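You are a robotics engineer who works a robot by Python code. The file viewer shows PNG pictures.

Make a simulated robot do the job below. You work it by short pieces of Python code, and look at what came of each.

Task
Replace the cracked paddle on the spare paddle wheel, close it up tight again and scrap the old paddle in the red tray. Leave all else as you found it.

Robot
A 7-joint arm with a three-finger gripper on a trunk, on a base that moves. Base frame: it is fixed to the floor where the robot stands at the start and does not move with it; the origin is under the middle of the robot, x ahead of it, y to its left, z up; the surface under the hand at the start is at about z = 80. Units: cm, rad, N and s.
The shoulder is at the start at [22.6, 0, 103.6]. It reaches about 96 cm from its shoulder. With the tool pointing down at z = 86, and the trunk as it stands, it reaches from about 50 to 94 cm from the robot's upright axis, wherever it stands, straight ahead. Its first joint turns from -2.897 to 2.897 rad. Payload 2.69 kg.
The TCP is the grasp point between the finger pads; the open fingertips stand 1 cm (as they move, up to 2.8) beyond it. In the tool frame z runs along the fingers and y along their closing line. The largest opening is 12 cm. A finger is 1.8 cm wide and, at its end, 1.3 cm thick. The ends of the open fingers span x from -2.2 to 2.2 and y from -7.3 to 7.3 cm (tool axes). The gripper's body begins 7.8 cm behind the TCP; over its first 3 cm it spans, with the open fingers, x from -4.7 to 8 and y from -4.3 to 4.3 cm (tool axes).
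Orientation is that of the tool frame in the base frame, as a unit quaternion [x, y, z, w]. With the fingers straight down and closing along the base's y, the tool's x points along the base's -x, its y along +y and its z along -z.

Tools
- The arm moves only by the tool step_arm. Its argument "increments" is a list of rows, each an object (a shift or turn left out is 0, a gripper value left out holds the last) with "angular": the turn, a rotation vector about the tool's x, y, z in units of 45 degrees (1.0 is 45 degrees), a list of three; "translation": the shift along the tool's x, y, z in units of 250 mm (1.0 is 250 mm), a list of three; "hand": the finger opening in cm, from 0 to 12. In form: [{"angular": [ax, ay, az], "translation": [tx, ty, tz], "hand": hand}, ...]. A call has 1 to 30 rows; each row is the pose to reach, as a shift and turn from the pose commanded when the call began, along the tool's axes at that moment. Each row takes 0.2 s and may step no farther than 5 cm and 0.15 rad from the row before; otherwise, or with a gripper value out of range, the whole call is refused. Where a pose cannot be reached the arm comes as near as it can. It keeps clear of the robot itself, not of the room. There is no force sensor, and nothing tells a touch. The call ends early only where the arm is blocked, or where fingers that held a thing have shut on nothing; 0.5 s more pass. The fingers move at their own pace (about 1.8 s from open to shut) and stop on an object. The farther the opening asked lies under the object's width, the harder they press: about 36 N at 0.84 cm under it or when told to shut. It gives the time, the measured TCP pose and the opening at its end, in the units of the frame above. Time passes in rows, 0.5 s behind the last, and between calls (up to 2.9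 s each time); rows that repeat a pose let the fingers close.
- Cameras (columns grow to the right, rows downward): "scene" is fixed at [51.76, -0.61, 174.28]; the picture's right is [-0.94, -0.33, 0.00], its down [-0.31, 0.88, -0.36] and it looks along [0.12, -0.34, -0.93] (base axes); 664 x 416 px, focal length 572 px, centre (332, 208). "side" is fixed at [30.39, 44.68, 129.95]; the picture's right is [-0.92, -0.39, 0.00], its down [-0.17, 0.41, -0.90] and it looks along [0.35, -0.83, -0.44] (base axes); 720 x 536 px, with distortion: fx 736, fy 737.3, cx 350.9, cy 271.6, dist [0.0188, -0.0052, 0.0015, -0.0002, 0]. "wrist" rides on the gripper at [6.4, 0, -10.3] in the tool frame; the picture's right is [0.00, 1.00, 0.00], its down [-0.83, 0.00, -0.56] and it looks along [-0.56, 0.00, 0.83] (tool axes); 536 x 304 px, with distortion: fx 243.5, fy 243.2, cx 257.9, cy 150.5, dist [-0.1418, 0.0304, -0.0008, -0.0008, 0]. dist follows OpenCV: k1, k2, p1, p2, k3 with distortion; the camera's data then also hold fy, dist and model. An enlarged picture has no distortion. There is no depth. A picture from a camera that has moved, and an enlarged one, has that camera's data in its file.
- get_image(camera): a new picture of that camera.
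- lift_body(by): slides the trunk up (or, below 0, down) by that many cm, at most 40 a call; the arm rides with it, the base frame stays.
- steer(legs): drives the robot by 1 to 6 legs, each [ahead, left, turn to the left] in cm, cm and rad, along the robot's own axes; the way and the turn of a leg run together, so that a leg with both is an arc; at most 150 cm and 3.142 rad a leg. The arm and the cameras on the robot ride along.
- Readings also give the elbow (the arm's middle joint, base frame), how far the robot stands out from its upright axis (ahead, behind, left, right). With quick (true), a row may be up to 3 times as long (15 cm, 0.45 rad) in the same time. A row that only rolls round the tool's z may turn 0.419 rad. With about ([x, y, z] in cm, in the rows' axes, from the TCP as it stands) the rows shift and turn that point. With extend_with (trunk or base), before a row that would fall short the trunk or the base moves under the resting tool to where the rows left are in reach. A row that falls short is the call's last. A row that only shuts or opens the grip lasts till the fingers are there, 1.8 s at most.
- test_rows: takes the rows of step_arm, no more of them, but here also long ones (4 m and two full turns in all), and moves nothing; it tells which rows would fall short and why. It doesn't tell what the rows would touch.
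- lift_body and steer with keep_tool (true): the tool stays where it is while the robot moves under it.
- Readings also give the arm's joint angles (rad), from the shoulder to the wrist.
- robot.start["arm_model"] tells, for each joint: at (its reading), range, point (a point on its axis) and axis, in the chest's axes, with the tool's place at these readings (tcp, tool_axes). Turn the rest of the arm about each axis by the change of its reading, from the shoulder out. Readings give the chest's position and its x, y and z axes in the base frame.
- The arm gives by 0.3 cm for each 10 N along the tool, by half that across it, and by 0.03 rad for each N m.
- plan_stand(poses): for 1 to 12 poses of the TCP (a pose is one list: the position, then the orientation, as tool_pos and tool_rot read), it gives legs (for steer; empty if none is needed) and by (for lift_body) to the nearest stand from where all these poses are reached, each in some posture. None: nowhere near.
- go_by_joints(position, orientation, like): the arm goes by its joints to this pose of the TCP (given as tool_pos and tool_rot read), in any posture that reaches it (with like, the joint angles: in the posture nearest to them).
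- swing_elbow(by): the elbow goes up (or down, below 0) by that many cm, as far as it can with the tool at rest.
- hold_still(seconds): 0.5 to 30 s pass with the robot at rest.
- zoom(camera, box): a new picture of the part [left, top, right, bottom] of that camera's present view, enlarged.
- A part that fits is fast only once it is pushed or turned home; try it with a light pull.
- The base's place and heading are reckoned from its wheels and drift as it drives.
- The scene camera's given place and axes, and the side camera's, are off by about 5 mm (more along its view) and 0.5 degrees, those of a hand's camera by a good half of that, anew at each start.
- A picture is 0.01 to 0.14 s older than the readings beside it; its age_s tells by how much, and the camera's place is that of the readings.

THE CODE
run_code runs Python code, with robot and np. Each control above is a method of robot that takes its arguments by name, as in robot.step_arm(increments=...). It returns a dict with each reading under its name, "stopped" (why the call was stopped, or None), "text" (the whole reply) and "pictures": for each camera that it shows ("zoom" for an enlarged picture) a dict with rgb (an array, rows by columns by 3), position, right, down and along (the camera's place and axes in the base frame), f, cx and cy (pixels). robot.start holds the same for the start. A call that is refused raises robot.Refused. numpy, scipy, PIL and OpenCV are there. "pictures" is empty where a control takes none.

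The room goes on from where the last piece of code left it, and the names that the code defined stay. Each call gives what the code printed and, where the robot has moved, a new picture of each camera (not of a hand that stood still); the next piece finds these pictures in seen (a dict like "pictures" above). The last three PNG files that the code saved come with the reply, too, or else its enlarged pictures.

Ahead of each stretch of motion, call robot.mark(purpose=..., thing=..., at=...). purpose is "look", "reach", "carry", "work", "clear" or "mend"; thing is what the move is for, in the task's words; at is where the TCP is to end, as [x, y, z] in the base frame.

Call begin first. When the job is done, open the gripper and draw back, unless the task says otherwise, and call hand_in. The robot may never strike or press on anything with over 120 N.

Request:
begin()

```text
The code runs in /workdir/runs/start0.
t: 0.0
tool_pos: [33.55, -41.58, 105.14]
tool_rot: [-0.001, 1.0, 0.0, -0.001]
gripper_width: 12.03
joint angles: [0.361, 1.838, 1.107, 1.817, 1.173, 1.934, 0.827]
elbow: [53.7, -15.1, 114.59]
trunk travel left (down, up): [-61.3, 0.0]
robot x, y, heading: [-0.23, -0.04, 0.005]
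stands out: [60.5, 30.6, 30.6, 49.8]
chest position: [12.56, -0.06, 103.7]
chest axes: [[1.0, 0.0, 0.0], [0.0, 1.0, 0.0], [0.0, 0.0, 1.0]]
at 0 s; pictures: scene, wrist, side
```

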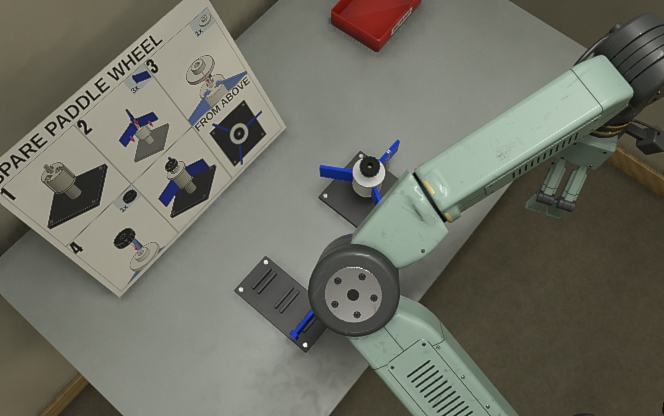

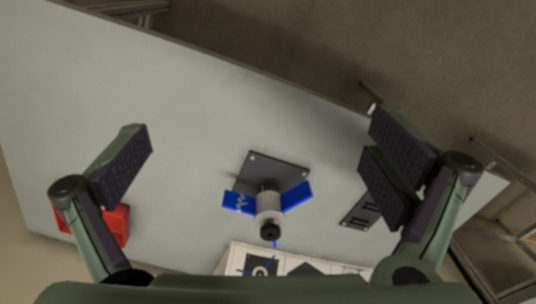

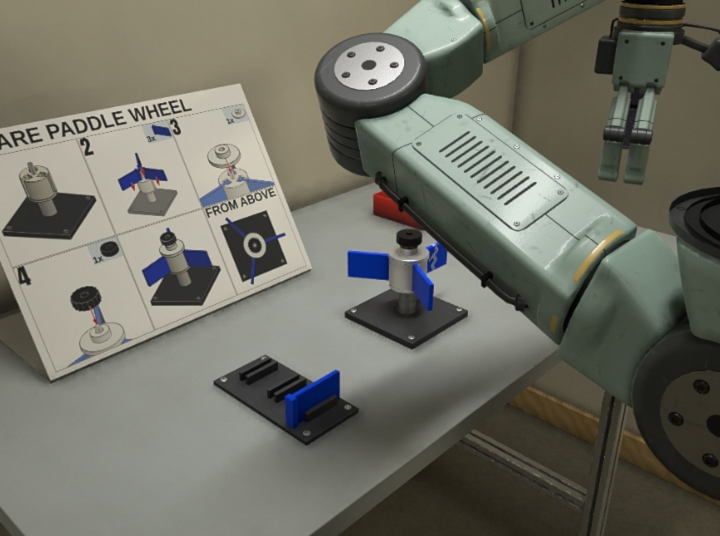

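```python
from PIL import Image
import cv2
def z(cam, box, name):
    r = robot.zoom(camera=cam, box=box)
    p = r['pictures']['zoom']
    Image.fromarray(p['rgb']).save(name)
    return p
print(robot.start.keys())
print(robot.start['arm_model'])
p1=z('side',[0,80,320,390],'a.png')
p2=z('side',[330,210,480,360],'b.png')
p3=z('side',[200,330,370,460],'c.png')
print({k:(v if k!='rgb' else v.shape) for k,v in p1.items()})
```

```text
dict_keys(['stopped', 'text', 't', 'tool_pos', 'tool_rot', 'gripper_width', 'joint angles', 'elbow', 'trunk travel left (down, up)', 'robot x, y, heading', 'stands out', 'chest position', 'chest axes', 'pictures', 'arm_model'])
{'at': [0.36059, 1.83818, 1.10602, 1.81706, 1.17373, 1.93348, 0.82659], 'range': [[-2.86234, 2.86234], [-1.15192, 2.16421], [-2.56563, 2.56563], [0.03491, 2.56563], [-2.86234, 2.86234], [-2.00713, 2.00713], [-3.00197, 3.00197]], 'point': [[10.0, 0.0, 10.0], [10.0, 0.0, 0.0], [19.75, -3.68, 2.85], [40.98, -15.06, 11.04], [36.41, -24.83, 16.4], [20.9, -41.66, 25.08], [20.9, -41.66, 18.08]], 'axis': [[0.0, 0.0, -1.0], [-0.3529, -0.9357, 0.0], [0.9024, -0.3403, 0.2642], [0.0628, -0.5027, -0.8622], [-0.6334, -0.6877, 0.3548], [0.7355, -0.6775, 0.0], [0.0, 0.0, -1.0]], 'slides': [False, False, False, False, False, False, False], 'tcp': [20.9, -41.66, 1.54], 'tool_axes': [[-1.0, 0.0, 0.0], [0.0, 1.0, 0.0], [0.0, 0.0, -1.0]]}
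{'position': array([ 30.39,  44.68, 129.95]), 'right': array([-0.9206, -0.3905,  0.    ]), 'down': array([-0.1721,  0.4058, -0.8976]), 'along': array([ 0.3505, -0.8263, -0.4408]), 'f': 1285.1, 'cx': 648.5, 'cy': 333.8, 'age_s': 0.105, 'rgb': (540, 720, 3)}
at 0 s; pictures: a.png, b.png, c.png
```

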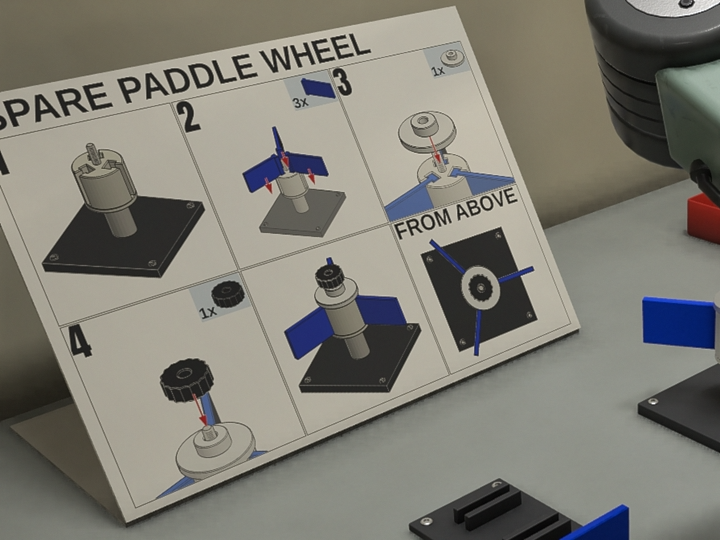

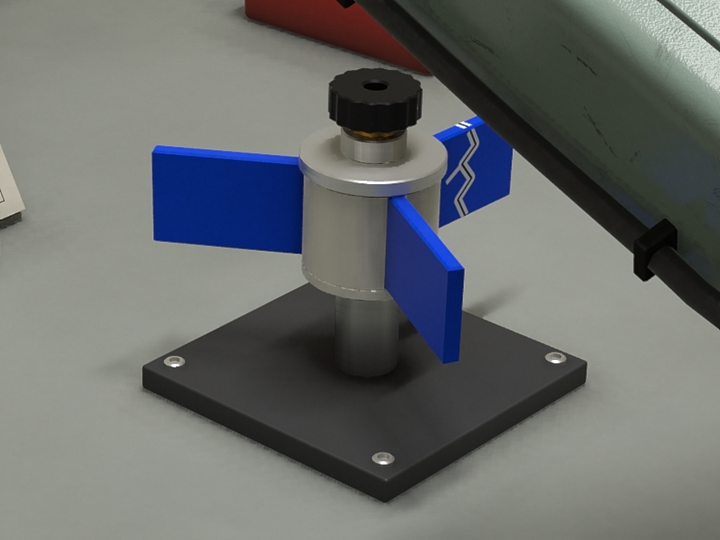

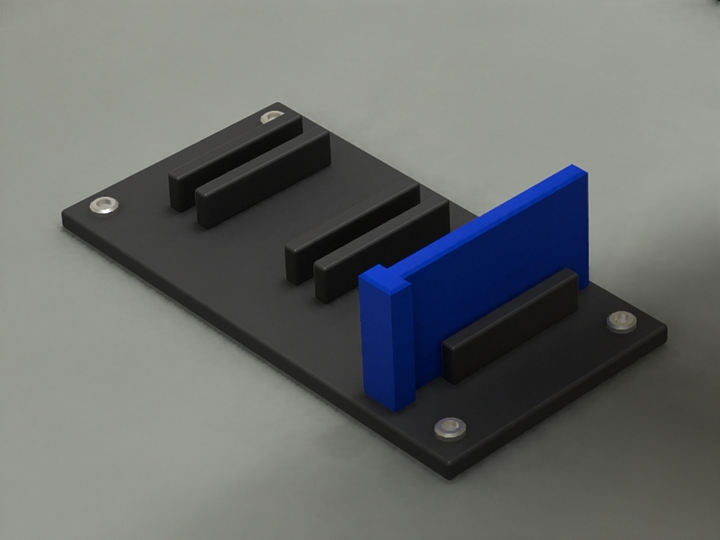

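```python
p4=z('side',[0,140,110,250],'a.png')
p5=z('side',[170,95,280,220],'b.png')
p6=z('side',[20,230,150,370],'c.png')
```

```text
at 0 s; pictures: a.png, b.png, c.png
```

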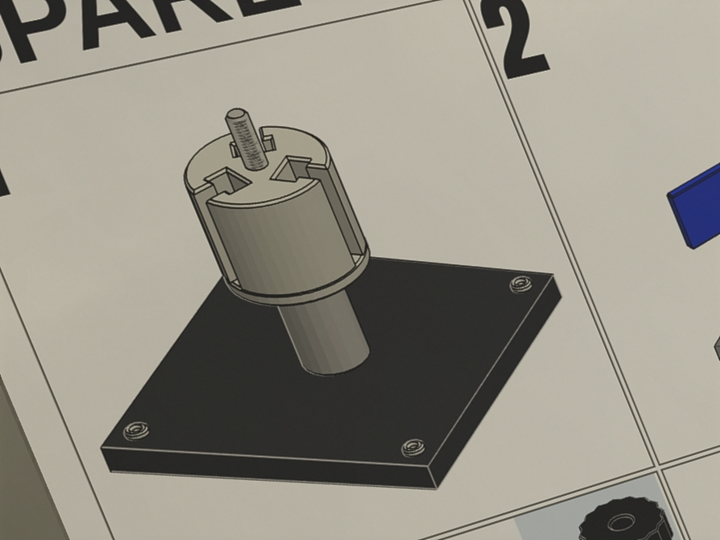

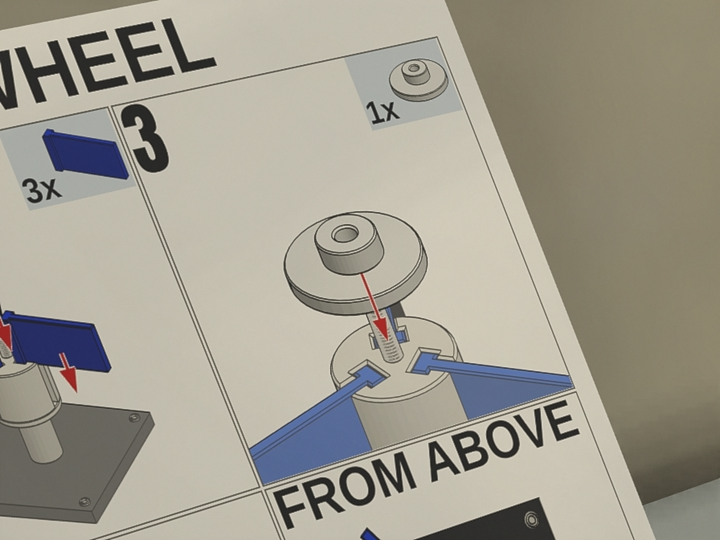

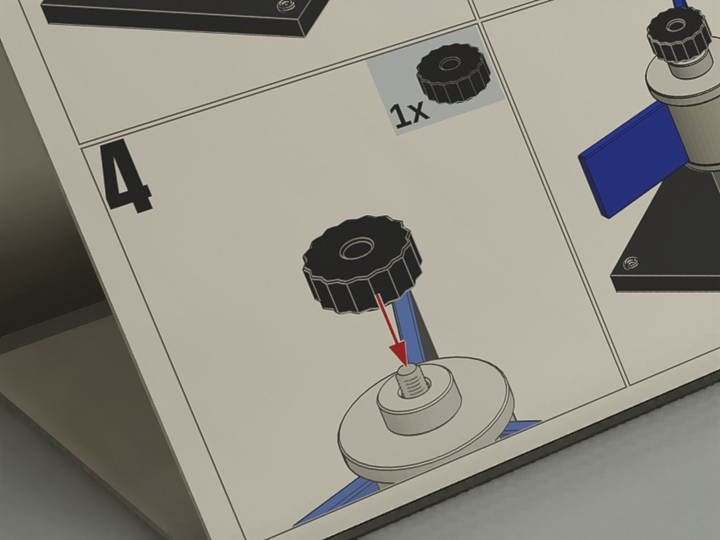

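```python
s1=z('scene',[310,125,420,235],'a.png')
s2=z('scene',[225,250,335,360],'b.png')
s3=z('scene',[0,0,300,300],'c.png')
```

```text
at 0 s; pictures: a.png, b.png, c.png
```

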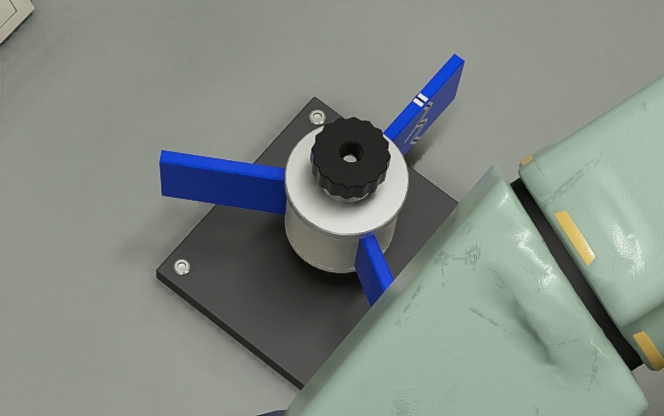

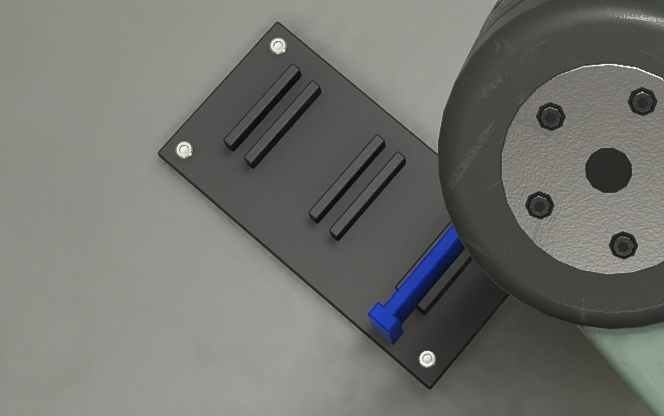

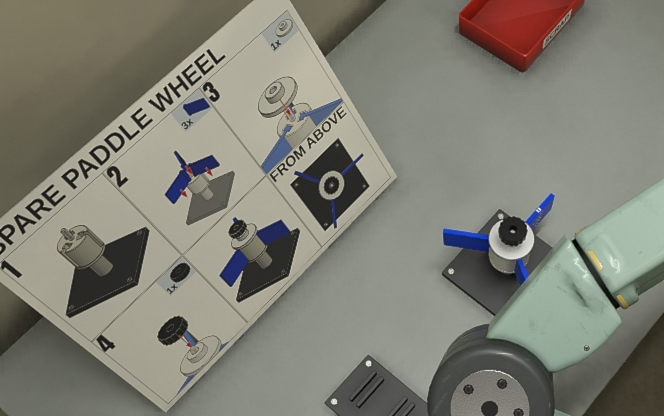

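```python
p7=z('side',[380,222,440,272],'a.png')
w1=z('wrist',[210,140,330,260],'b.png')
s4=z('scene',[320,0,440,70],'c.png')
for p in (p7,w1,s1,s2,p2,p3):
    print({k:(v if k!='rgb' else v.shape) for k,v in p.items()})
for k,p in robot.start['pictures'].items():
    print(k,{k:(v if k!='rgb' else v.shape) for k,v in p.items()})
```

```text
{'position': array([ 30.39,  44.68, 129.95]), 'right': array([-0.9206, -0.3905,  0.    ]), 'down': array([-0.1721,  0.4058, -0.8976]), 'along': array([ 0.3505, -0.8263, -0.4408]), 'f': 7962.3, 'cx': -279.2, 'cy': 535.4, 'age_s': 0.105, 'rgb': (540, 720, 3)}
{'position': array([ 27.2 , -41.58, 115.54]), 'right': array([-2.6e-03,  1.0e+00, -4.0e-04]), 'down': array([0.8308, 0.0025, 0.5565]), 'along': array([ 0.5565,  0.0011, -0.8308]), 'f': 595.2, 'cx': 236.4, 'cy': 25.9, 'age_s': 0.032, 'rgb': (306, 536, 3)}
{'position': array([ 51.76,  -0.61, 174.28]), 'right': array([-0.944 , -0.3299,  0.    ]), 'down': array([-0.308 ,  0.8813, -0.3584]), 'along': array([ 0.1182, -0.3384, -0.9336]), 'f': 2161.2, 'cx': 207.2, 'cy': 313.9, 'age_s': 0.08, 'rgb': (416, 664, 3)}
{'position': array([ 51.76,  -0.61, 174.28]), 'right': array([-0.944 , -0.3299,  0.    ]), 'down': array([-0.308 ,  0.8813, -0.3584]), 'along': array([ 0.1182, -0.3384, -0.9336]), 'f': 2161.2, 'cx': 528.7, 'cy': -158.8, 'age_s': 0.08, 'rgb': (416, 664, 3)}
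{'position': array([ 30.39,  44.68, 129.95]), 'right': array([-0.9206, -0.3905,  0.    ]), 'down': array([-0.1721,  0.4058, -0.8976]), 'along': array([ 0.3505, -0.8263, -0.4408]), 'f': 2655.6, 'cx': 164.9, 'cy': 221.8, 'age_s': 0.105, 'rgb': (540, 720, 3)}
{'position': array([ 30.39,  44.68, 129.95]), 'right': array([-0.9206, -0.3905,  0.    ]), 'down': array([-0.1721,  0.4058, -0.8976]), 'along': array([ 0.3505, -0.8263, -0.4408]), 'f': 3070.7, 'cx': 634.6, 'cy': -242.9, 'age_s': 0.105, 'rgb': (540, 720, 3)}
scene {'position': array([ 51.76,  -0.61, 174.28]), 'right': array([-0.944 , -0.3299,  0.    ]), 'down': array([-0.308 ,  0.8813, -0.3584]), 'along': array([ 0.1182, -0.3384, -0.9336]), 'f': 571.5, 'cx': 332.0, 'cy': 208.0, 'age_s': 0.08, 'rgb': (416, 664, 3)}
wrist {'position': array([ 27.2 , -41.58, 115.54]), 'right': array([-2.6e-03,  1.0e+00, -4.0e-04]), 'down': array([0.8308, 0.0025, 0.5565]), 'along': array([ 0.5565,  0.0011, -0.8308]), 'f': 243.5, 'cx': 257.9, 'cy': 150.5, 'fy': 243.2, 'dist': array([-0.1418,  0.0304, -0.0008, -0.0008,  0.    ]), 'model': 'radial', 'age_s': 0.032, 'rgb': (304, 536, 3)}
side {'position': array([ 30.39,  44.68, 129.95]), 'right': array([-0.9206, -0.3905,  0.    ]), 'down': array([-0.1721,  0.4058, -0.8976]), 'along': array([ 0.3505, -0.8263, -0.4408]), 'f': 736.0, 'cx': 350.9, 'cy': 271.6, 'fy': 737.3, 'dist': array([ 0.0188, -0.0052,  0.0015, -0.0002,  0.    ]), 'model': 'radial', 'age_s': 0.105, 'rgb': (536, 720, 3)}
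at 0 s; pictures: a.png, b.png, c.png
```

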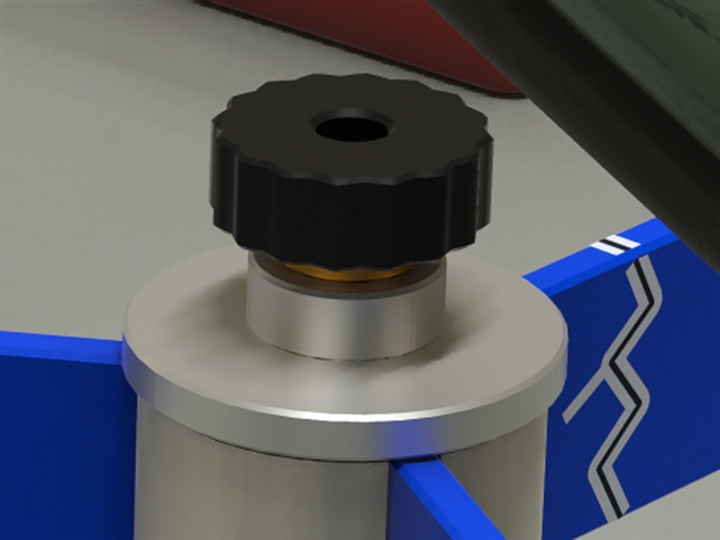

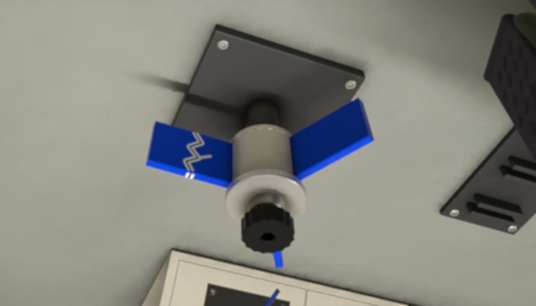

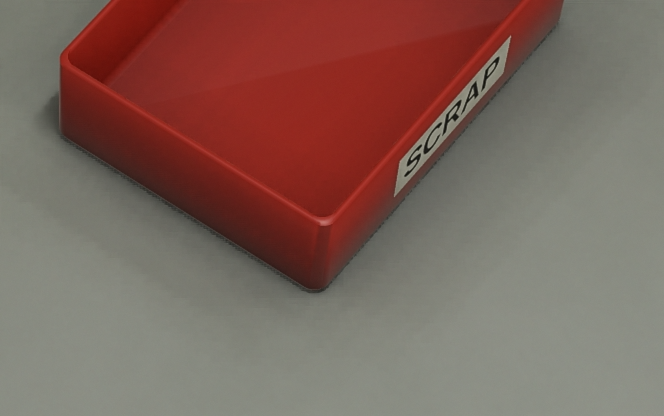

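```python
from scipy.spatial.transform import Rotation as Rot
from scipy.optimize import least_squares
np.set_printoptions(precision=3,suppress=True,linewidth=150)
def ray(p,uv):
    if 'dist' in p:
        K=np.array([[p['f'],0,p['cx']],[0,p['fy'],p['cy']],[0,0,1]])
        xy=cv2.undistortPoints(np.array([[uv]],float),K,np.array(p['dist']))[0,0]
    else:
        xy=((uv[0]-p['cx'])/p['f'],(uv[1]-p['cy'])/p['f'])
    d=np.array(p['along'])+xy[0]*np.array(p['right'])+xy[1]*np.array(p['down'])
    return np.array(p['position']),d/np.linalg.norm(d)
def tri(*obs):
    A=np.zeros((3,3));b=np.zeros(3);rs=[ray(p,uv) for p,uv in obs]
    for o,d in rs:
        M=np.eye(3)-np.outer(d,d);A+=M;b+=M@o
    x=np.linalg.solve(A,b)
    return x,[round(float(np.linalg.norm(np.cross(x-o,d))),2) for o,d in rs]
def onz(p,uv,zz):
    o,d=ray(p,uv);return o+d*(zz-o[2])/d[2]
def proj(p,X):
    v=np.array(X,float)-p['position'];zz=v@p['along']
    return np.stack([p['cx']+p['f']*(v@p['right'])/zz,p['cy']+p['f']*(v@p['down'])/zz],-1)
print('knob',tri((p7,(352,125)),(s1,(351,151)),(w1,(268,237))))
print('knob',tri((p7,(352,125)),(s1,(351,151))))
print('screwA',tri((p2,(174,361)),(s1,(182,267))))
print('screwB',tri((p2,(383,458)),(w1,(351,84))))
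print('screwC',tri((p2,(555,357)),(w1,(223,44))))
print('screwD',onz(s1,(317,117),81))
print('paddle +x tip top',tri((p2,(154,149)),(s1,(161,156)),(w1,(279,267))))
print('paddle near tip top',tri((p2,(456,268)),(w1,(372,137))))
print('cracked tip top',tri((s1,(461,58)),(w1,(147,162))))
print('crack mark',tri((s1,(421,100)),(w1,(190,176)),(p7,(616,244))))
print('rack1',tri((p3,(103,205)),(s2,(184,149)),(w1,(513,229))))
print('rack2',tri((p3,(273,118)),(s2,(278,45)),(w1,(454,213))))
print('rack3',tri((p3,(450,427)),(s2,(427,358))))
print('rack4',onz(p3,(621,320),80.8))
print('new head top',tri((p3,(386,279)),(s2,(385,318))))
print('tray', onz(s4,(316,292),80), onz(s4,(60,135),80), onz(s4,(325,222),83),onz(s4,(62,56),83))
```

```text
knob (array([ 58.434, -39.508,  92.118]), [0.56, 0.5, 0.15])
knob (array([ 58.408, -39.548,  91.987]), [0.52, 0.52])
screwA (array([ 65.035, -36.579,  80.659]), [0.51, 0.51])
screwB (array([ 55.132, -32.962,  81.007]), [0.31, 0.31])
screwC (array([ 51.478, -42.438,  81.045]), [0.31, 0.31])
screwD [ 61.938 -45.695  81.   ]
paddle +x tip top (array([ 66.557, -38.23 ,  88.664]), [0.52, 0.47, 0.18])
paddle near tip top (array([ 52.856, -33.199,  88.92 ]), [0.27, 0.27])
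cracked tip top (array([ 56.026, -47.21 ,  88.294]), [0.13, 0.13])
crack mark (array([ 56.539, -44.444,  88.862]), [0.53, 0.19, 0.62])
rack1 (array([ 72.937, -16.045,  80.373]), [0.43, 0.31, 0.17])
rack2 (array([ 70.75 , -21.88 ,  80.344]), [0.46, 0.36, 0.18])
rack3 (array([ 59.625, -11.149,  80.049]), [0.4, 0.4])
rack4 [ 56.618 -16.23   80.8  ]
new head top (array([ 61.538, -11.68 ,  83.753]), [0.36, 0.36])
tray [ 66.117 -68.685  80.   ] [ 76.994 -72.128  80.   ] [ 66.249 -69.403  83.   ] [ 77.262 -73.125  83.   ]
at 0 s; pictures: none, as the robot has not moved
```

```python
S0=robot.start['pictures']
print('edge',[onz(S0['scene'],uv,80) for uv in [(327,416),(370,366),(420,303),(515,183),(583,47),(512,0),(0,258),(120,415)]])
print('edge w',[onz(S0['wrist'],uv,80) for uv in [(55,0),(200,48),(360,112),(510,182),(25,230)]])
print('board',[onz(S0['scene'],uv,80) for uv in [(120,297),(287,128)]], tri((S0['scene'],(210,-2)),(S0['side'],(240,84))))
print('wall',[onz(S0['scene'],uv,0) for uv in [(610,168),(664,200)]])
w2=z('wrist',[30,180,150,270],'a.png')
w3=z('wrist',[0,0,536,304],'b.png')
p8=z('side',[560,0,720,200],'c.png')
def Rdown(yaw):  # yaw: heading of tool x axis in base frame
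    x=np.array([np.cos(yaw),np.sin(yaw),0]);zz=np.array([0,0,-1.]);return Rot.from_matrix(np.c_[x,np.cross(zz,x),zz])
def P(p,yaw): return list(map(float,p))+list(map(float,Rdown(yaw).as_quat()))
r=robot.plan_stand(poses=[P([58.3,-39.5,93],np.pi),P([58.3,-39.5,100],np.pi),P([60.3,-15,85],np.radians(-110)),P([68.9,-77.5,84],np.radians(-110)),P([68.9,-77.5,92],np.radians(-110))])
print(r['text'])
```

```text
edge [array([53.032, -1.918, 80.   ]), array([ 49.047, -11.263,  80.   ]), array([ 44.322, -23.649,  80.   ]), array([ 34.237, -50.177,  80.   ]), array([ 28.023, -83.446,  80.   ]), array([ 43.892, -90.183,  80.   ]), array([114.256,  -7.415,  80.   ]), array([83.395,  8.538, 80.   ])]
edge w [array([ 26.133, -69.53 ,  80.   ]), array([ 33.673, -49.713,  80.   ]), array([ 43.397, -24.889,  80.   ]), array([59.62 , 16.332, 80.   ]), array([  77.408, -104.92 ,   80.   ])]
board [array([91.821, -8.117, 80.   ]), array([ 76.908, -47.118,  80.   ])] (array([ 88.362, -50.369, 106.758]), [0.17, 0.17])
wall [array([  -9.518, -108.142,    0.   ]), array([ -28.172, -102.407,    0.   ])]
legs: [[7.5, -37.5, 0.0]]
by: 0.0
at 0 s; pictures: scene, wrist, side, a.png, b.png, c.png
```

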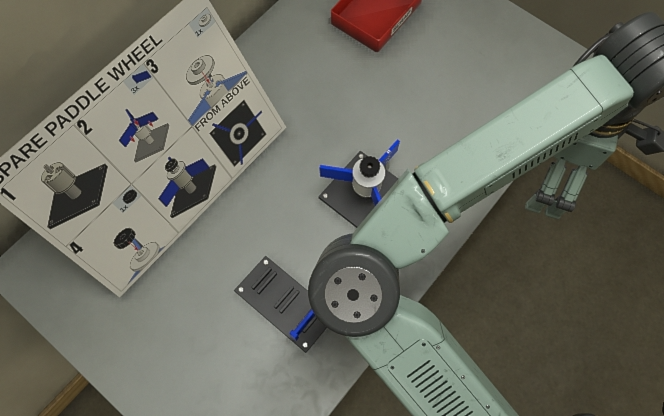

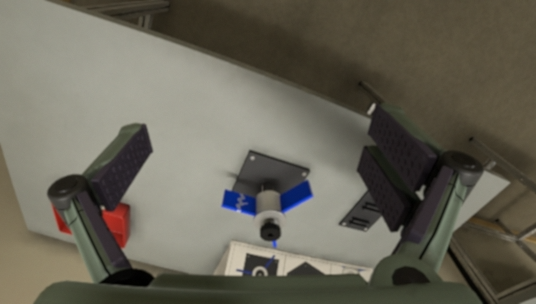

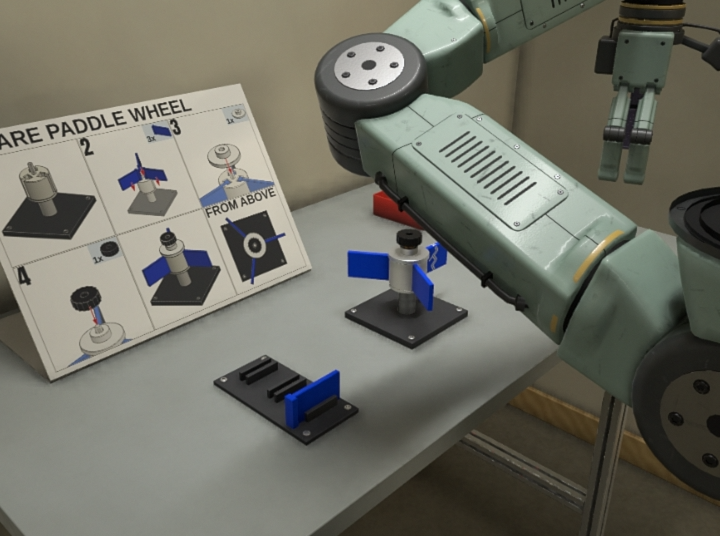

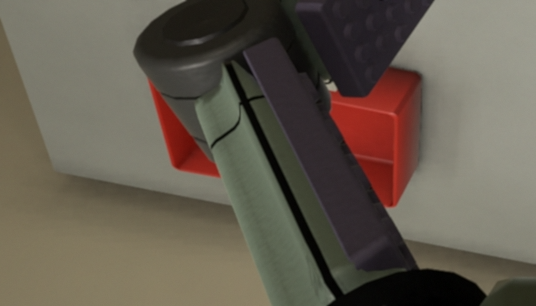

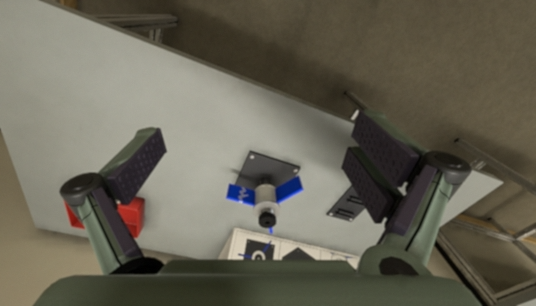

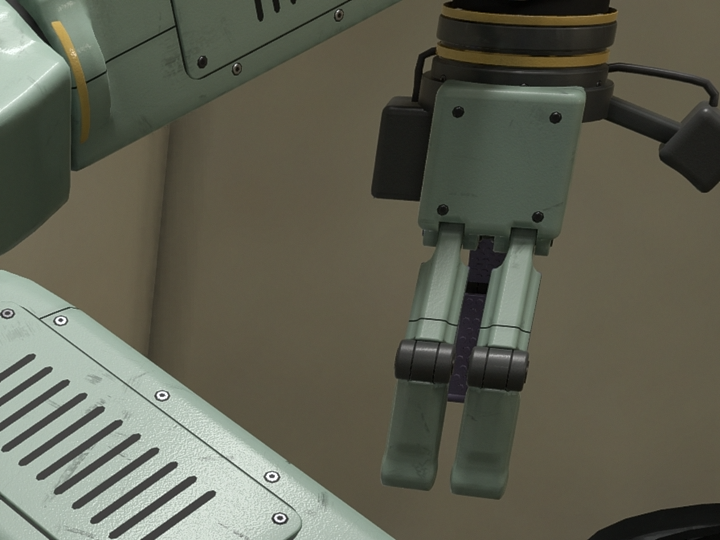

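```python
print('tray',[onz(w2,uv,83.2) for uv in [(420,72),(395,205),(172,167)]], tri((w2,(395,205)),(s4,(62,56))))
AM=robot.start['arm_model']
q0=np.array(AM['at']);PT=np.array(AM['point']);AX=np.array(AM['axis']);AX/=np.linalg.norm(AX,axis=1)[:,None];RG=np.array(AM['range'])
def fk(q,chest):
    R=np.eye(3);t=np.zeros(3);pts=[];axs=[]
    for i in range(7):
        pts.append(R@PT[i]+t+chest);axs.append(R@AX[i])
        Ri=Rot.from_rotvec(AX[i]*(q[i]-q0[i])).as_matrix()
        t=t+R@(PT[i]-Ri@PT[i]);R=R@Ri
    return R@np.array(AM['tcp'])+t+chest,R@np.array(AM['tool_axes']).T,np.array(pts),np.array(axs)
def iktrack(q,chest,p1,yaw0,yaw1,n=40):
    q=np.array(q,float);p0=fk(q,chest)[0]
    for s in np.linspace(0,1,n+1)[1:]:
        pt=p0+(np.array(p1)-p0)*s;Rt=Rdown(yaw0+(yaw1-yaw0)*s).as_matrix()
        for it in range(4):
            p,R,pts,axs=fk(q,chest)
            J=np.r_[np.cross(axs,p-pts).T/100,axs.T]
            e=np.r_[(pt-p)/100,Rot.from_matrix(Rt@R.T).as_rotvec()]
            q=q+np.linalg.pinv(J)@e
    return q,fk(q,chest)[2][3]
d=np.radians
for by in (-26,-29,-32):
    ch=np.array([12.6,by,103.6]);q=q0;y=np.pi
    print(by)
    for p,yy in [([58.3,-39.5,100],d(120)),([58.3,-39.5,93.5],d(120)),([56.5,-44.7,89.5],d(431)),([68.5,-77,92],d(431)),([68.5,-77,85],d(431)),([60.3,-15.3,85],d(431))]:
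        q,e=iktrack(q,ch,p,y,yy);y=yy;print(p,q,e)
```

```text
tray [array([ 61.771, -66.879,  83.2  ]), array([ 76.994, -73.506,  83.2  ]), array([ 72.158, -88.935,  83.2  ])] (array([ 77.305, -73.508,  82.88 ]), [0.23, 0.23])
-26
[58.3, -39.5, 100] [-0.393  1.325  0.786  2.062  1.413  2.373  2.555] [ 56.379 -14.713  97.276]
[58.3, -39.5, 93.5] [-0.453  1.187  0.895  2.15   1.565  2.333  2.626] [ 54.566 -13.507  92.174]
[56.5, -44.7, 89.5] [-0.266  1.014  0.87   2.17   1.765  2.419 -2.847] [ 53.954 -20.268  86.498]
[68.5, -77, 92] [ 0.525  1.54   0.987  0.743  2.043  1.928 -2.411] [ 52.305 -46.624 104.453]
[68.5, -77, 85] [ 0.489  1.422  1.019  0.824  2.072  1.855 -2.437] [ 52.862 -45.503 100.094]
[60.3, -15.3, 85] [-1.098  0.919  0.959  2.182  1.917  2.377 -1.962] [38.778 -0.738 83.387]
-29
[58.3, -39.5, 100] [-0.433  1.282  0.735  2.091  1.407  2.432  2.584] [ 55.603 -16.37   95.87 ]
[58.3, -39.5, 93.5] [-0.494  1.135  0.843  2.18   1.572  2.398  2.672] [ 53.456 -15.361  90.549]
[56.5, -44.7, 89.5] [-0.262  0.926  0.768  2.213  1.812  2.533 -2.783] [ 52.504 -23.518  84.001]
[68.5, -77, 92] [ 0.44   1.459  0.904  0.933  2.099  2.013 -2.452] [ 53.998 -46.868 101.768]
[68.5, -77, 85] [ 0.409  1.342  0.944  0.998  2.136  1.936 -2.464] [ 54.071 -45.744  97.461]
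[60.3, -15.3, 85] [-1.103  0.872  0.882  2.151  2.     2.433 -1.828] [38.117 -4.339 82.164]
-32
[58.3, -39.5, 100] [-0.466  1.238  0.679  2.112  1.404  2.496  2.619] [ 54.802 -18.295  94.454]
[58.3, -39.5, 93.5] [-0.528  1.083  0.784  2.202  1.585  2.468  2.728] [ 52.335 -17.533  88.937]
[56.5, -44.7, 89.5] [-0.194  0.822  0.598  2.25   1.919  2.688 -2.666] [ 50.802 -28.477  81.224]
[68.5, -77, 92] [ 0.399  1.365  0.779  1.08   2.208  2.115 -2.448] [ 54.579 -48.18   98.702]
[68.5, -77, 85] [ 0.368  1.245  0.825  1.137  2.249  2.037 -2.448] [ 54.213 -46.956  94.358]
[60.3, -15.3, 85] [-1.071  0.814  0.766  2.114  2.132  2.504 -1.659] [38.14  -8.669 80.739]
at 0 s; pictures: none, as the robot has not moved
```

```python
n=np.array([0.93,-0.368,0])
for uv in [(177,18),(345,92),(458,141)]:
    X=onz(w3,uv,0);print(X,X@n,np.linalg.norm(X[:2]-[0,-29]))
def ik(p,R,chest,qi,q2):
    def f(q):
        pp,RR,_,_=fk(q,chest)
        return np.r_[(pp-p),30*Rot.from_matrix(R.as_matrix()@RR.T).as_rotvec(),(q[1]-q2)*3]
    r=least_squares(f,qi,bounds=(RG[:,0],RG[:,1]));return r.x,fk(r.x,chest)[2],r.cost
ch=np.array([12.6,-29,103.6])
def segd(o,e,a,b):
    s=np.linspace(0,1,200)[:,None];A=o+(e-o)*s;B=a+(b-a)*s
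    return np.linalg.norm(A[:,None]-B[None],axis=2).min()
for q2 in (1.8,1.9,2.0,2.08):
    q,pts,c=ik(np.array([58.3,-39.5,99.5]),Rdown(d(120)),ch,[-0.4,1.9,1.2,2.0,1.0,1.7,2.6],q2)
    K=np.array([58.3,-39.5,92])
    print(q,pts[3],round(c,4),[round(segd(S0[c_]['position'],K,pts[a],pts[b]),1) for c_ in ('side','scene') for a,b in ((1,3),(3,5))])
```

```text
[ 28.542 -79.58    0.   ] 55.82963948490094 58.07728804724713
[63.809  9.083  0.   ] 56.000232804490615 74.30955755832953
[96.313 91.97   0.   ] 55.726116561698014 154.62839530371156
[-0.812  1.8    1.143  2.099  1.147  1.807  2.801] [ 48.825  -6.013 113.206] 0.0 [np.float64(5.6), np.float64(6.0), np.float64(21.8), np.float64(1.4)]
[-0.856  1.9    1.194  2.099  1.094  1.709  2.849] [ 47.128  -5.737 116.47 ] 0.0 [np.float64(8.3), np.float64(8.5), np.float64(21.6), np.float64(2.1)]
[-0.896  2.     1.24   2.099  1.037  1.616  2.901] [ 45.362  -5.902 119.625] 0.0 [np.float64(11.3), np.float64(11.4), np.float64(21.1), np.float64(2.8)]
[-0.925  2.08   1.276  2.099  0.989  1.545  2.946] [ 43.916  -6.334 122.048] 0.0 [np.float64(13.7), np.float64(13.8), np.float64(20.6), np.float64(3.5)]
at 0 s; pictures: none, as the robot has not moved
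```

```python
qh=np.array([-0.896,2.0,1.24,2.099,1.037,1.616,2.901])
print([fk(q0+(qh-q0)*s,ch)[0] for s in np.linspace(0,1,6)])
robot.mark(purpose='reach',thing='knob of the spare paddle wheel',at=[58.3,-39.5,99.5])
r=robot.steer(legs=[[0,-29,0]]);print(r['text'])
if r['stopped'] is None:
    r=robot.go_by_joints(position=[58.3,-39.5,99.5],orientation=list(map(float,Rdown(d(120)).as_quat())),like=list(map(float,qh)));print(r['text'])
```

```text
[array([ 33.5 , -70.66, 105.14]), array([ 41.261, -66.723, 104.291]), array([ 47.872, -61.307, 103.284]), array([ 53.042, -54.716, 102.137]), array([ 56.554, -47.313, 100.869]), array([ 58.28 , -39.512,  99.504])]
t: 2.7
tool_pos: [33.83, -70.58, 105.16]
tool_rot: [-0.003, 1.0, 0.0, 0.0]
gripper_width: 12.03
joint angles: [0.361, 1.838, 1.107, 1.817, 1.173, 1.934, 0.827]
elbow: [53.61, -44.0, 114.61]
trunk travel left (down, up): [-61.3, 0.0]
robot x, y, heading: [-0.05, -28.9, 0.004]
stands out: [60.5, 30.6, 30.6, 49.9]
chest position: [12.63, -29.02, 103.64]
chest axes: [[1.0, 0.0064, 0.0], [-0.0064, 1.0, 0.001], [0.0, -0.001, 1.0]]
t: 5.8
tool_pos: [58.2, -39.42, 99.56]
tool_rot: [0.502, 0.865, -0.001, 0.001]
gripper_width: 12.03
joint angles: [-0.864, 1.937, 1.208, 2.098, 1.072, 1.674, 2.869]
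elbow: [46.48, -5.62, 117.43]
trunk travel left (down, up): [-61.3, 0.0]
robot x, y, heading: [-0.05, -28.85, 0.004]
stands out: [66.2, 30.6, 30.6, 30.6]
chest position: [12.7, -29.0, 103.42]
chest axes: [[1.0, 0.0063, 0.0], [-0.0063, 1.0, 0.0001], [0.0, -0.0001, 1.0]]
at 6 s; pictures: scene, wrist, side
```

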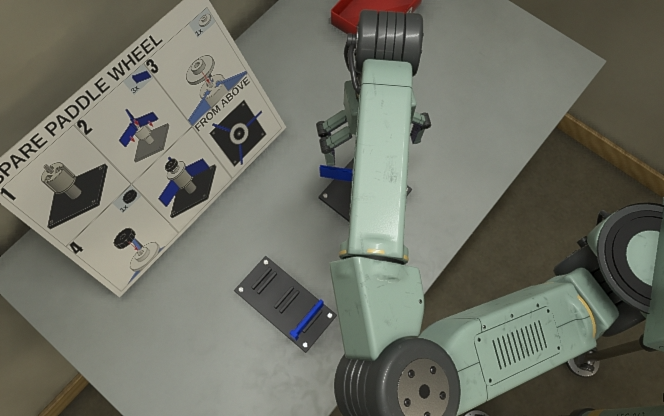

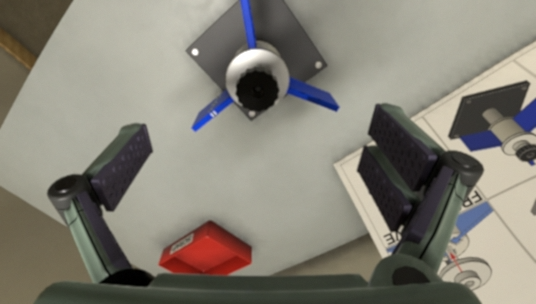

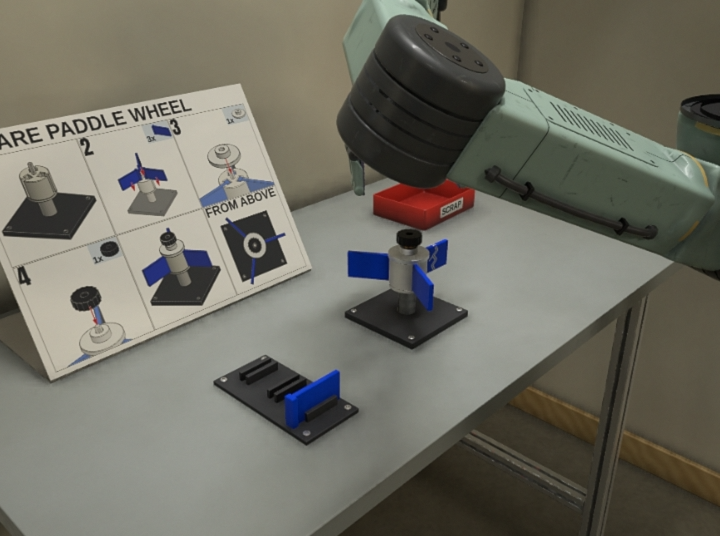

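```python
RA=r
wA=z('wrist',[175,20,345,140],'a.png')
sA=z('scene',[230,250,345,360],'b.png')
pA=z('side',[330,175,490,355],'c.png')
print({k:(v if k!='rgb' else v.shape) for k,v in wA.items()})
print(r['tool_pos'],r['tool_rot'])
```

```text
{'position': array([ 55.25, -33.8 , 109.86]), 'right': array([ 0.865,  0.501, -0.   ]), 'down': array([ 0.416, -0.719,  0.557]), 'along': array([ 0.279, -0.482, -0.831]), 'f': 581.2, 'cx': 262.0, 'cy': 331.3, 'age_s': 0.027, 'rgb': (306, 536, 3)}
[58.2, -39.42, 99.56] [0.502, 0.865, -0.001, 0.001]
at 6 s; pictures: a.png, b.png, c.png
```

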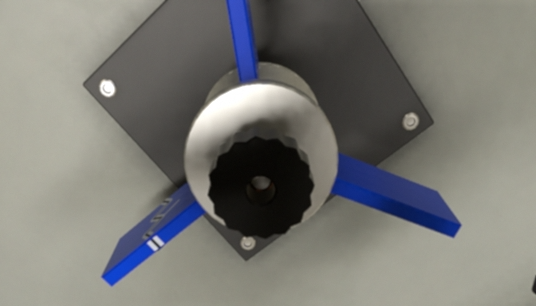

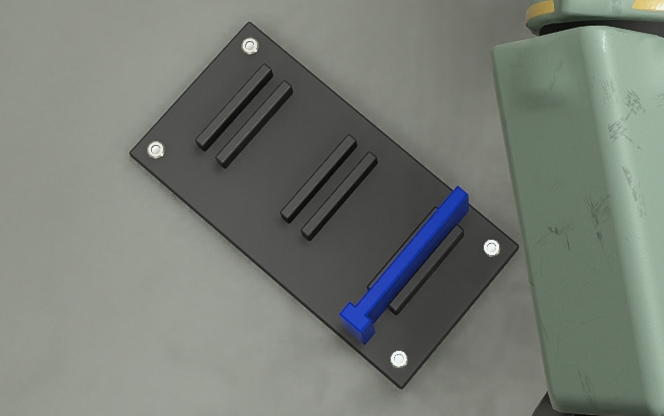

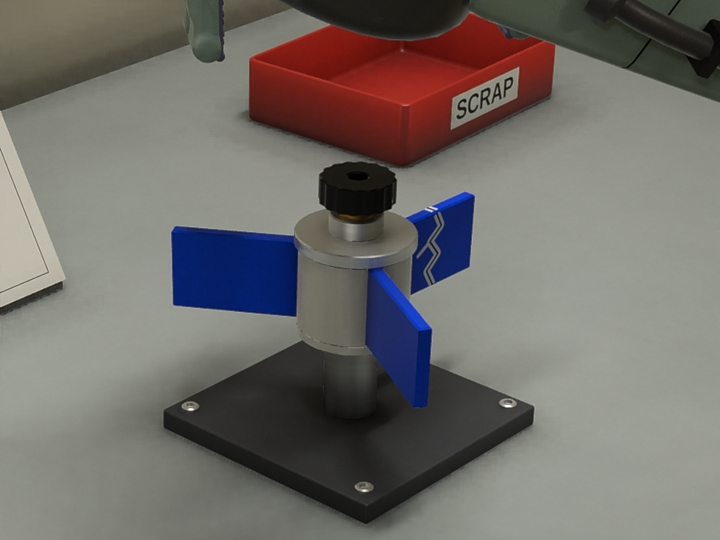

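```python
wAk=z('wrist',[213,55,303,115],'a.png')
wAl=z('wrist',[70,110,180,220],'b.png')
wAr=z('wrist',[330,95,450,235],'c.png')
r=robot.get_image(camera='wrist');print(r['text']);print(r.keys())
```

```text
taken
dict_keys(['stopped', 'text', 'taken', 'pictures'])
at 6 s; pictures: a.png, b.png, c.png
```

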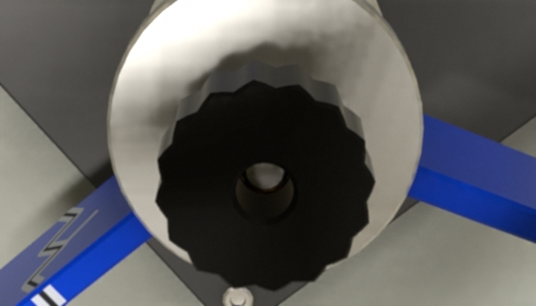

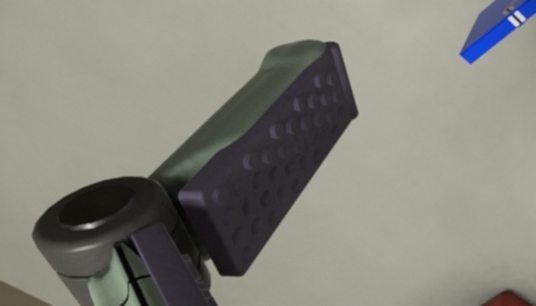

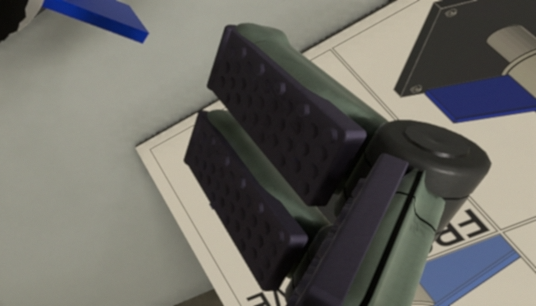

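```python
def camR(p):
    M=np.c_[p['right'],p['down'],p['along']];U,_,Vt=np.linalg.svd(M);return U@Vt
Rt=Rot.from_quat(RA['tool_rot']).as_matrix()
print(Rt.T@(wA['position']-RA['tool_pos']),'\n',Rt.T@camR(wA))
Rt0=Rot.from_quat(robot.start['tool_rot']).as_matrix()
print(Rt0.T@(w1['position']-robot.start['tool_pos']),'\n',Rt0.T@camR(w1))
print(robot.start['text'][:3000])
```

```text
[  6.315   0.219 -10.317] 
 [[ 0.006 -0.832 -0.554]
 [ 1.     0.004  0.003]
 [-0.    -0.554  0.832]]
[  6.371   0.013 -10.387] 
 [[ 0.001 -0.83  -0.558]
 [ 1.     0.001 -0.   ]
 [ 0.    -0.558  0.83 ]]
t: 0.0
tool_pos: [33.55, -41.58, 105.14]
tool_rot: [-0.001, 1.0, 0.0, -0.001]
gripper_width: 12.03
joint angles: [0.361, 1.838, 1.107, 1.817, 1.173, 1.934, 0.827]
elbow: [53.7, -15.1, 114.59]
trunk travel left (down, up): [-61.3, 0.0]
robot x, y, heading: [-0.23, -0.04, 0.005]
stands out: [60.5, 30.6, 30.6, 49.8]
chest position: [12.56, -0.06, 103.7]
chest axes: [[1.0, 0.0, 0.0], [0.0, 1.0, 0.0], [0.0, 0.0, 1.0]]
at 6 s; pictures: none, as the robot has not moved
```

```python
print(seen['wrist']['position'],wA['position'],wAk['position'],r['pictures']['wrist']['position'])
print(repr(wA['right'].tolist()),wA['down'].tolist(),wA['along'].tolist())
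p,R,_,_=fk(np.array(RA['joint angles']),np.zeros(3));C=np.array(RA['chest axes']).T
print(C@p+RA['chest position'],Rot.from_matrix(C@R).as_quat())
print(robot.test_rows(increments=[{'translation':[0,0,0.2]}])['text'])
print([m for m in dir(robot) if not m.startswith('_')])
```

```text
[ 55.25 -33.8  109.86] [ 55.25 -33.8  109.86] [ 55.25 -33.8  109.86] [ 55.25 -33.8  109.86]
[0.8654, 0.501, -0.0003] [0.4164, -0.719, 0.5566] [0.2786, -0.4818, -0.8308]
[ 58.374 -39.545  99.437] [ 0.501  0.865 -0.001  0.001]
every row is in reach
['Refused', 'start']
at 6 s; pictures: scene, wrist, side
```

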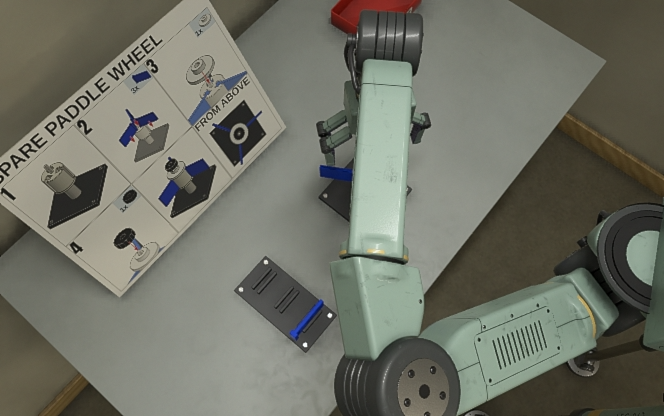

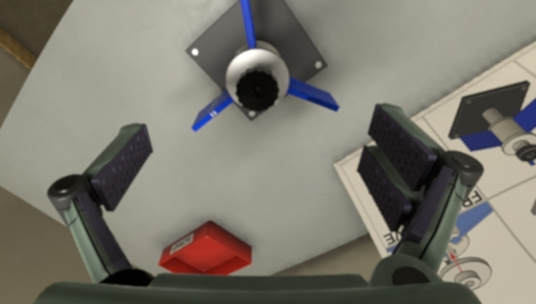

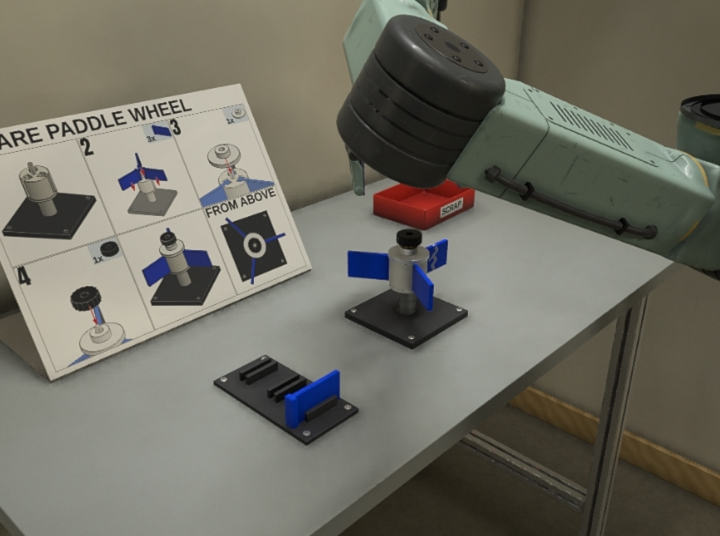

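```python
MP=np.array([6.4,0,-10.3]);MR=np.c_[[0,1,0],[-0.8308,0,-0.5566],[-0.5566,0,0.8308]];U,_,Vt=np.linalg.svd(MR);MR=U@Vt
stands={'0':(np.array([33.5,-41.65,105.15]),Rdown(np.pi).as_matrix(),[0.4,0.4,0.1],[.002,.002,.006]),
        'A':(np.array([58.3,-39.5,99.5]),Rdown(d(120)).as_matrix(),[.04]*3,[.002]*3)}
def nrm(p,uv):
    if 'dist' in p:
        K=np.array([[p['f'],0,p['cx']],[0,p['fy'],p['cy']],[0,0,1]])
        return cv2.undistortPoints(np.array([[uv]],float),K,np.array(p['dist']))[0,0]
    return np.array([(uv[0]-p['cx'])/p['f'],(uv[1]-p['cy'])/p['f']])
OBS=[]
def ob(cam,p,s=1.0,**pts):
    for k,uv in pts.items(): OBS.append((cam,k,nrm(p,uv),s/p['f']))
ob('side',p7,2,knob=(352,125),crack=(616,244))
ob('side',p2,sA=(174,360),sB=(383,457),sC=(555,356),t1=(154,149),t2=(456,268),cA=(143,366),cB=(387,480),cC=(587,361))
ob('side',pA,t3=(470,193))
ob('side',p3,r1=(103,204),r2=(273,117),r3=(450,426),r4=(621,319),nh=(386,279),nt=(580,168))
ob('scene',s1,knob=(351,151),crack=(421,100),sA=(182,267),sD=(317,117),t1=(161,156),t3=(461,58),cA=(156,270),cD=(315,96))
ob('scene',sA,r1=(156,149),r2=(250,45),r3=(399,358),r4=(491,247),nh=(357,318),nt=(463,191))
ob('0',w1,knob=(268,237),crack=(190,176),sB=(351,84),sC=(223,44),t1=(279,267),t2=(372,137),t3=(147,162),r1=(513,229),r2=(454,213))
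ob('A',wA,sC=(107,88),sA=(411,121),sD=(248,243),t1=(458,231),t3=(106,281),crack=(155,243),cC=(83,85),cA=(434,123),cD=(246,261))
ob('A',wAk,1.5,knob=(266,193))
ob('side',S0['side'],b1=(311,268),b2=(51,380));ob('scene',S0['scene'],b1=(287,127),b2=(120,296));ob('A',wAr,1.5,b1=(136,147));ob('0',w1,1.5,b1=(172,249))
# finger pad corners (tool frame) seen by the wrist camera
FO=[(nrm(wAl,(337,43)),(0.9,-6)),(nrm(wAl,(358,115)),(-0.9,-6)),(nrm(wAr,(226,27)),(2.2,6)),(nrm(wAr,(207,85)),(0.4,6)),(nrm(wAr,(199,112)),(-0.4,6)),(nrm(wAr,(184,160)),(-2.2,6))]
def rv(v): return Rot.from_rotvec(v).as_matrix()
EXTRA=[]
def BA():
    names=sorted({o[1] for o in OBS});sk=list(stands)
    def cams(x):
        C={}
        for i,c in enumerate(('scene','side')):
            R=camR(S0[c]);C[c]=(S0[c]['position']+R@x[6*i:6*i+3],R@rv(x[6*i+3:6*i+6]))
        mp=MP+x[12:15];mr=MR@rv(x[15:18]);C['mount']=(mp,mr)
        for i,k in enumerate(sk):
            p,R=stands[k][:2];v=x[20+6*i:26+6*i];p=p+v[:3];R=rv(v[3:])@R
            C[k]=(p+R@mp,R@mr);C['T'+k]=(p,R)
        return C
    n0=20+6*len(sk);C=cams(np.zeros(n0));X0=[]
    for nme in names:
        A=np.eye(3)*1e-6;b=A@[58,-39,85]
        for c,k,xy,s in OBS:
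            if k==nme:
                o,R=C[c];dd=R@np.r_[xy,1];dd/=np.linalg.norm(dd);M=np.eye(3)-np.outer(dd,dd);A=A+M;b=b+M@o
        X0.append(np.linalg.solve(A,b))
    def res(x):
        C=cams(x);X=dict(zip(names,x[n0:].reshape(-1,3)));r=[]
        for c,k,xy,s in OBS:
            o,R=C[c];v=R.T@(X[k]-o);r+=list((v[:2]/v[2]-xy)/s)
        for xy,(fx,fy) in FO:
            o,R=C['mount'];v=R.T@(np.array([fx,fy+np.sign(fy)*x[19],1+x[18]])-o);r+=list((v[:2]/v[2]-xy)/0.005)
        r+=list(x[:20]/np.r_[[.4,.4,.6],[.006]*3,[.4,.4,.6],[.006]*3,[.2]*3,[.0035]*3,.08,.05])
        for i,k in enumerate(sk): r+=list(x[20+6*i:26+6*i]/np.r_[stands[k][2],stands[k][3]])
        for g in (['sA','sB','sC','sD'],['r1','r2','r3','r4'],['t1','t2','t3','crack'],['cA','cB','cC','cD'],['nh','nt']):
            zz=np.array([X[k][2] for k in g]);r+=list((zz-zz.mean())/0.02)
        r+=list((np.mean([X[k] for k in ('sA','sB','sC','sD')],0)-X['knob'])[:2]/0.03)
        r+=list((np.mean([X[k] for k in ('t1','t2','t3')],0)-X['knob'])[:2]/0.08)
        for f in EXTRA: r+=list(f(C,X))
        return np.array(r)
    s=least_squares(res,np.r_[np.zeros(n0),np.ravel(X0)],x_scale='jac',loss='soft_l1',f_scale=2)
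    cov=np.linalg.inv(s.jac.T@s.jac);sd=np.sqrt(np.diag(cov))
    X=dict(zip(names,s.x[n0:].reshape(-1,3)));SD=dict(zip(names,sd[n0:].reshape(-1,3)))
    rr=res(s.x);print('cost',s.cost,'n',len(rr),'bad',[(o[0],o[1],rr[2*i:2*i+2].round(1)) for i,o in enumerate(OBS) if abs(rr[2*i:2*i+2]).max()>2])
    print('scene',s.x[:6],'side',s.x[6:12],'\nmount',s.x[12:20],sd[12:20])
    for i,k in enumerate(sk): print(k,s.x[20+6*i:26+6*i])
    return cams(s.x),X,SD
C,X,SD=BA()
for k in X: print(k,X[k],SD[k])
```

```text
cost 16.565239071718 n 178 bad []
scene [ 0.088  0.125 -0.683 -0.001  0.006  0.002] side [-0.04   0.053  0.433  0.001 -0.003  0.   ] 
mount [ 0.428 -0.027  0.075 -0.004  0.003 -0.003 -0.009 -0.001] [0.065 0.047 0.106 0.002 0.002 0.002 0.075 0.043]
0 [ 0.1    0.238 -0.017  0.    -0.     0.004]
A [-0.    -0.003  0.002 -0.001 -0.001 -0.   ]
b1 [ 76.325 -47.191  80.201] [0.213 0.173 0.286]
b2 [91.248 -8.157 80.317] [0.318 0.238 0.328]
cA [ 65.819 -35.816  80.732] [0.104 0.09  0.224]
cB [ 54.684 -31.679  80.732] [0.084 0.127 0.225]
cC [ 50.491 -42.728  80.732] [0.076 0.115 0.224]
cD [ 61.605 -46.919  80.732] [0.095 0.129 0.225]
crack [ 56.248 -44.276  88.856] [0.069 0.108 0.186]
knob [ 58.146 -39.261  92.183] [0.068 0.084 0.172]
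nh [ 61.177 -11.318  84.187] [0.109 0.145 0.212]
nt [ 58.752 -17.759  84.183] [0.094 0.122 0.211]
r1 [ 72.523 -15.761  80.605] [0.147 0.131 0.227]
r2 [ 70.335 -21.567  80.601] [0.131 0.111 0.227]
r3 [ 59.245 -10.767  80.606] [0.107 0.146 0.227]
r4 [ 57.06  -16.54   80.605] [0.093 0.124 0.227]
sA [ 64.716 -36.276  80.982] [0.097 0.087 0.221]
sB [ 55.183 -32.694  80.981] [0.077 0.091 0.221]
sC [ 51.574 -42.205  80.981] [0.073 0.104 0.221]
sD [ 61.124 -45.785  80.98 ] [0.09  0.119 0.222]
t1 [ 66.214 -37.914  88.823] [0.101 0.086 0.186]
t2 [ 52.938 -32.891  88.833] [0.075 0.092 0.185]
t3 [ 55.184 -46.874  88.829] [0.07  0.12  0.186]
at 6 s; pictures: none, as the robot has not moved
```

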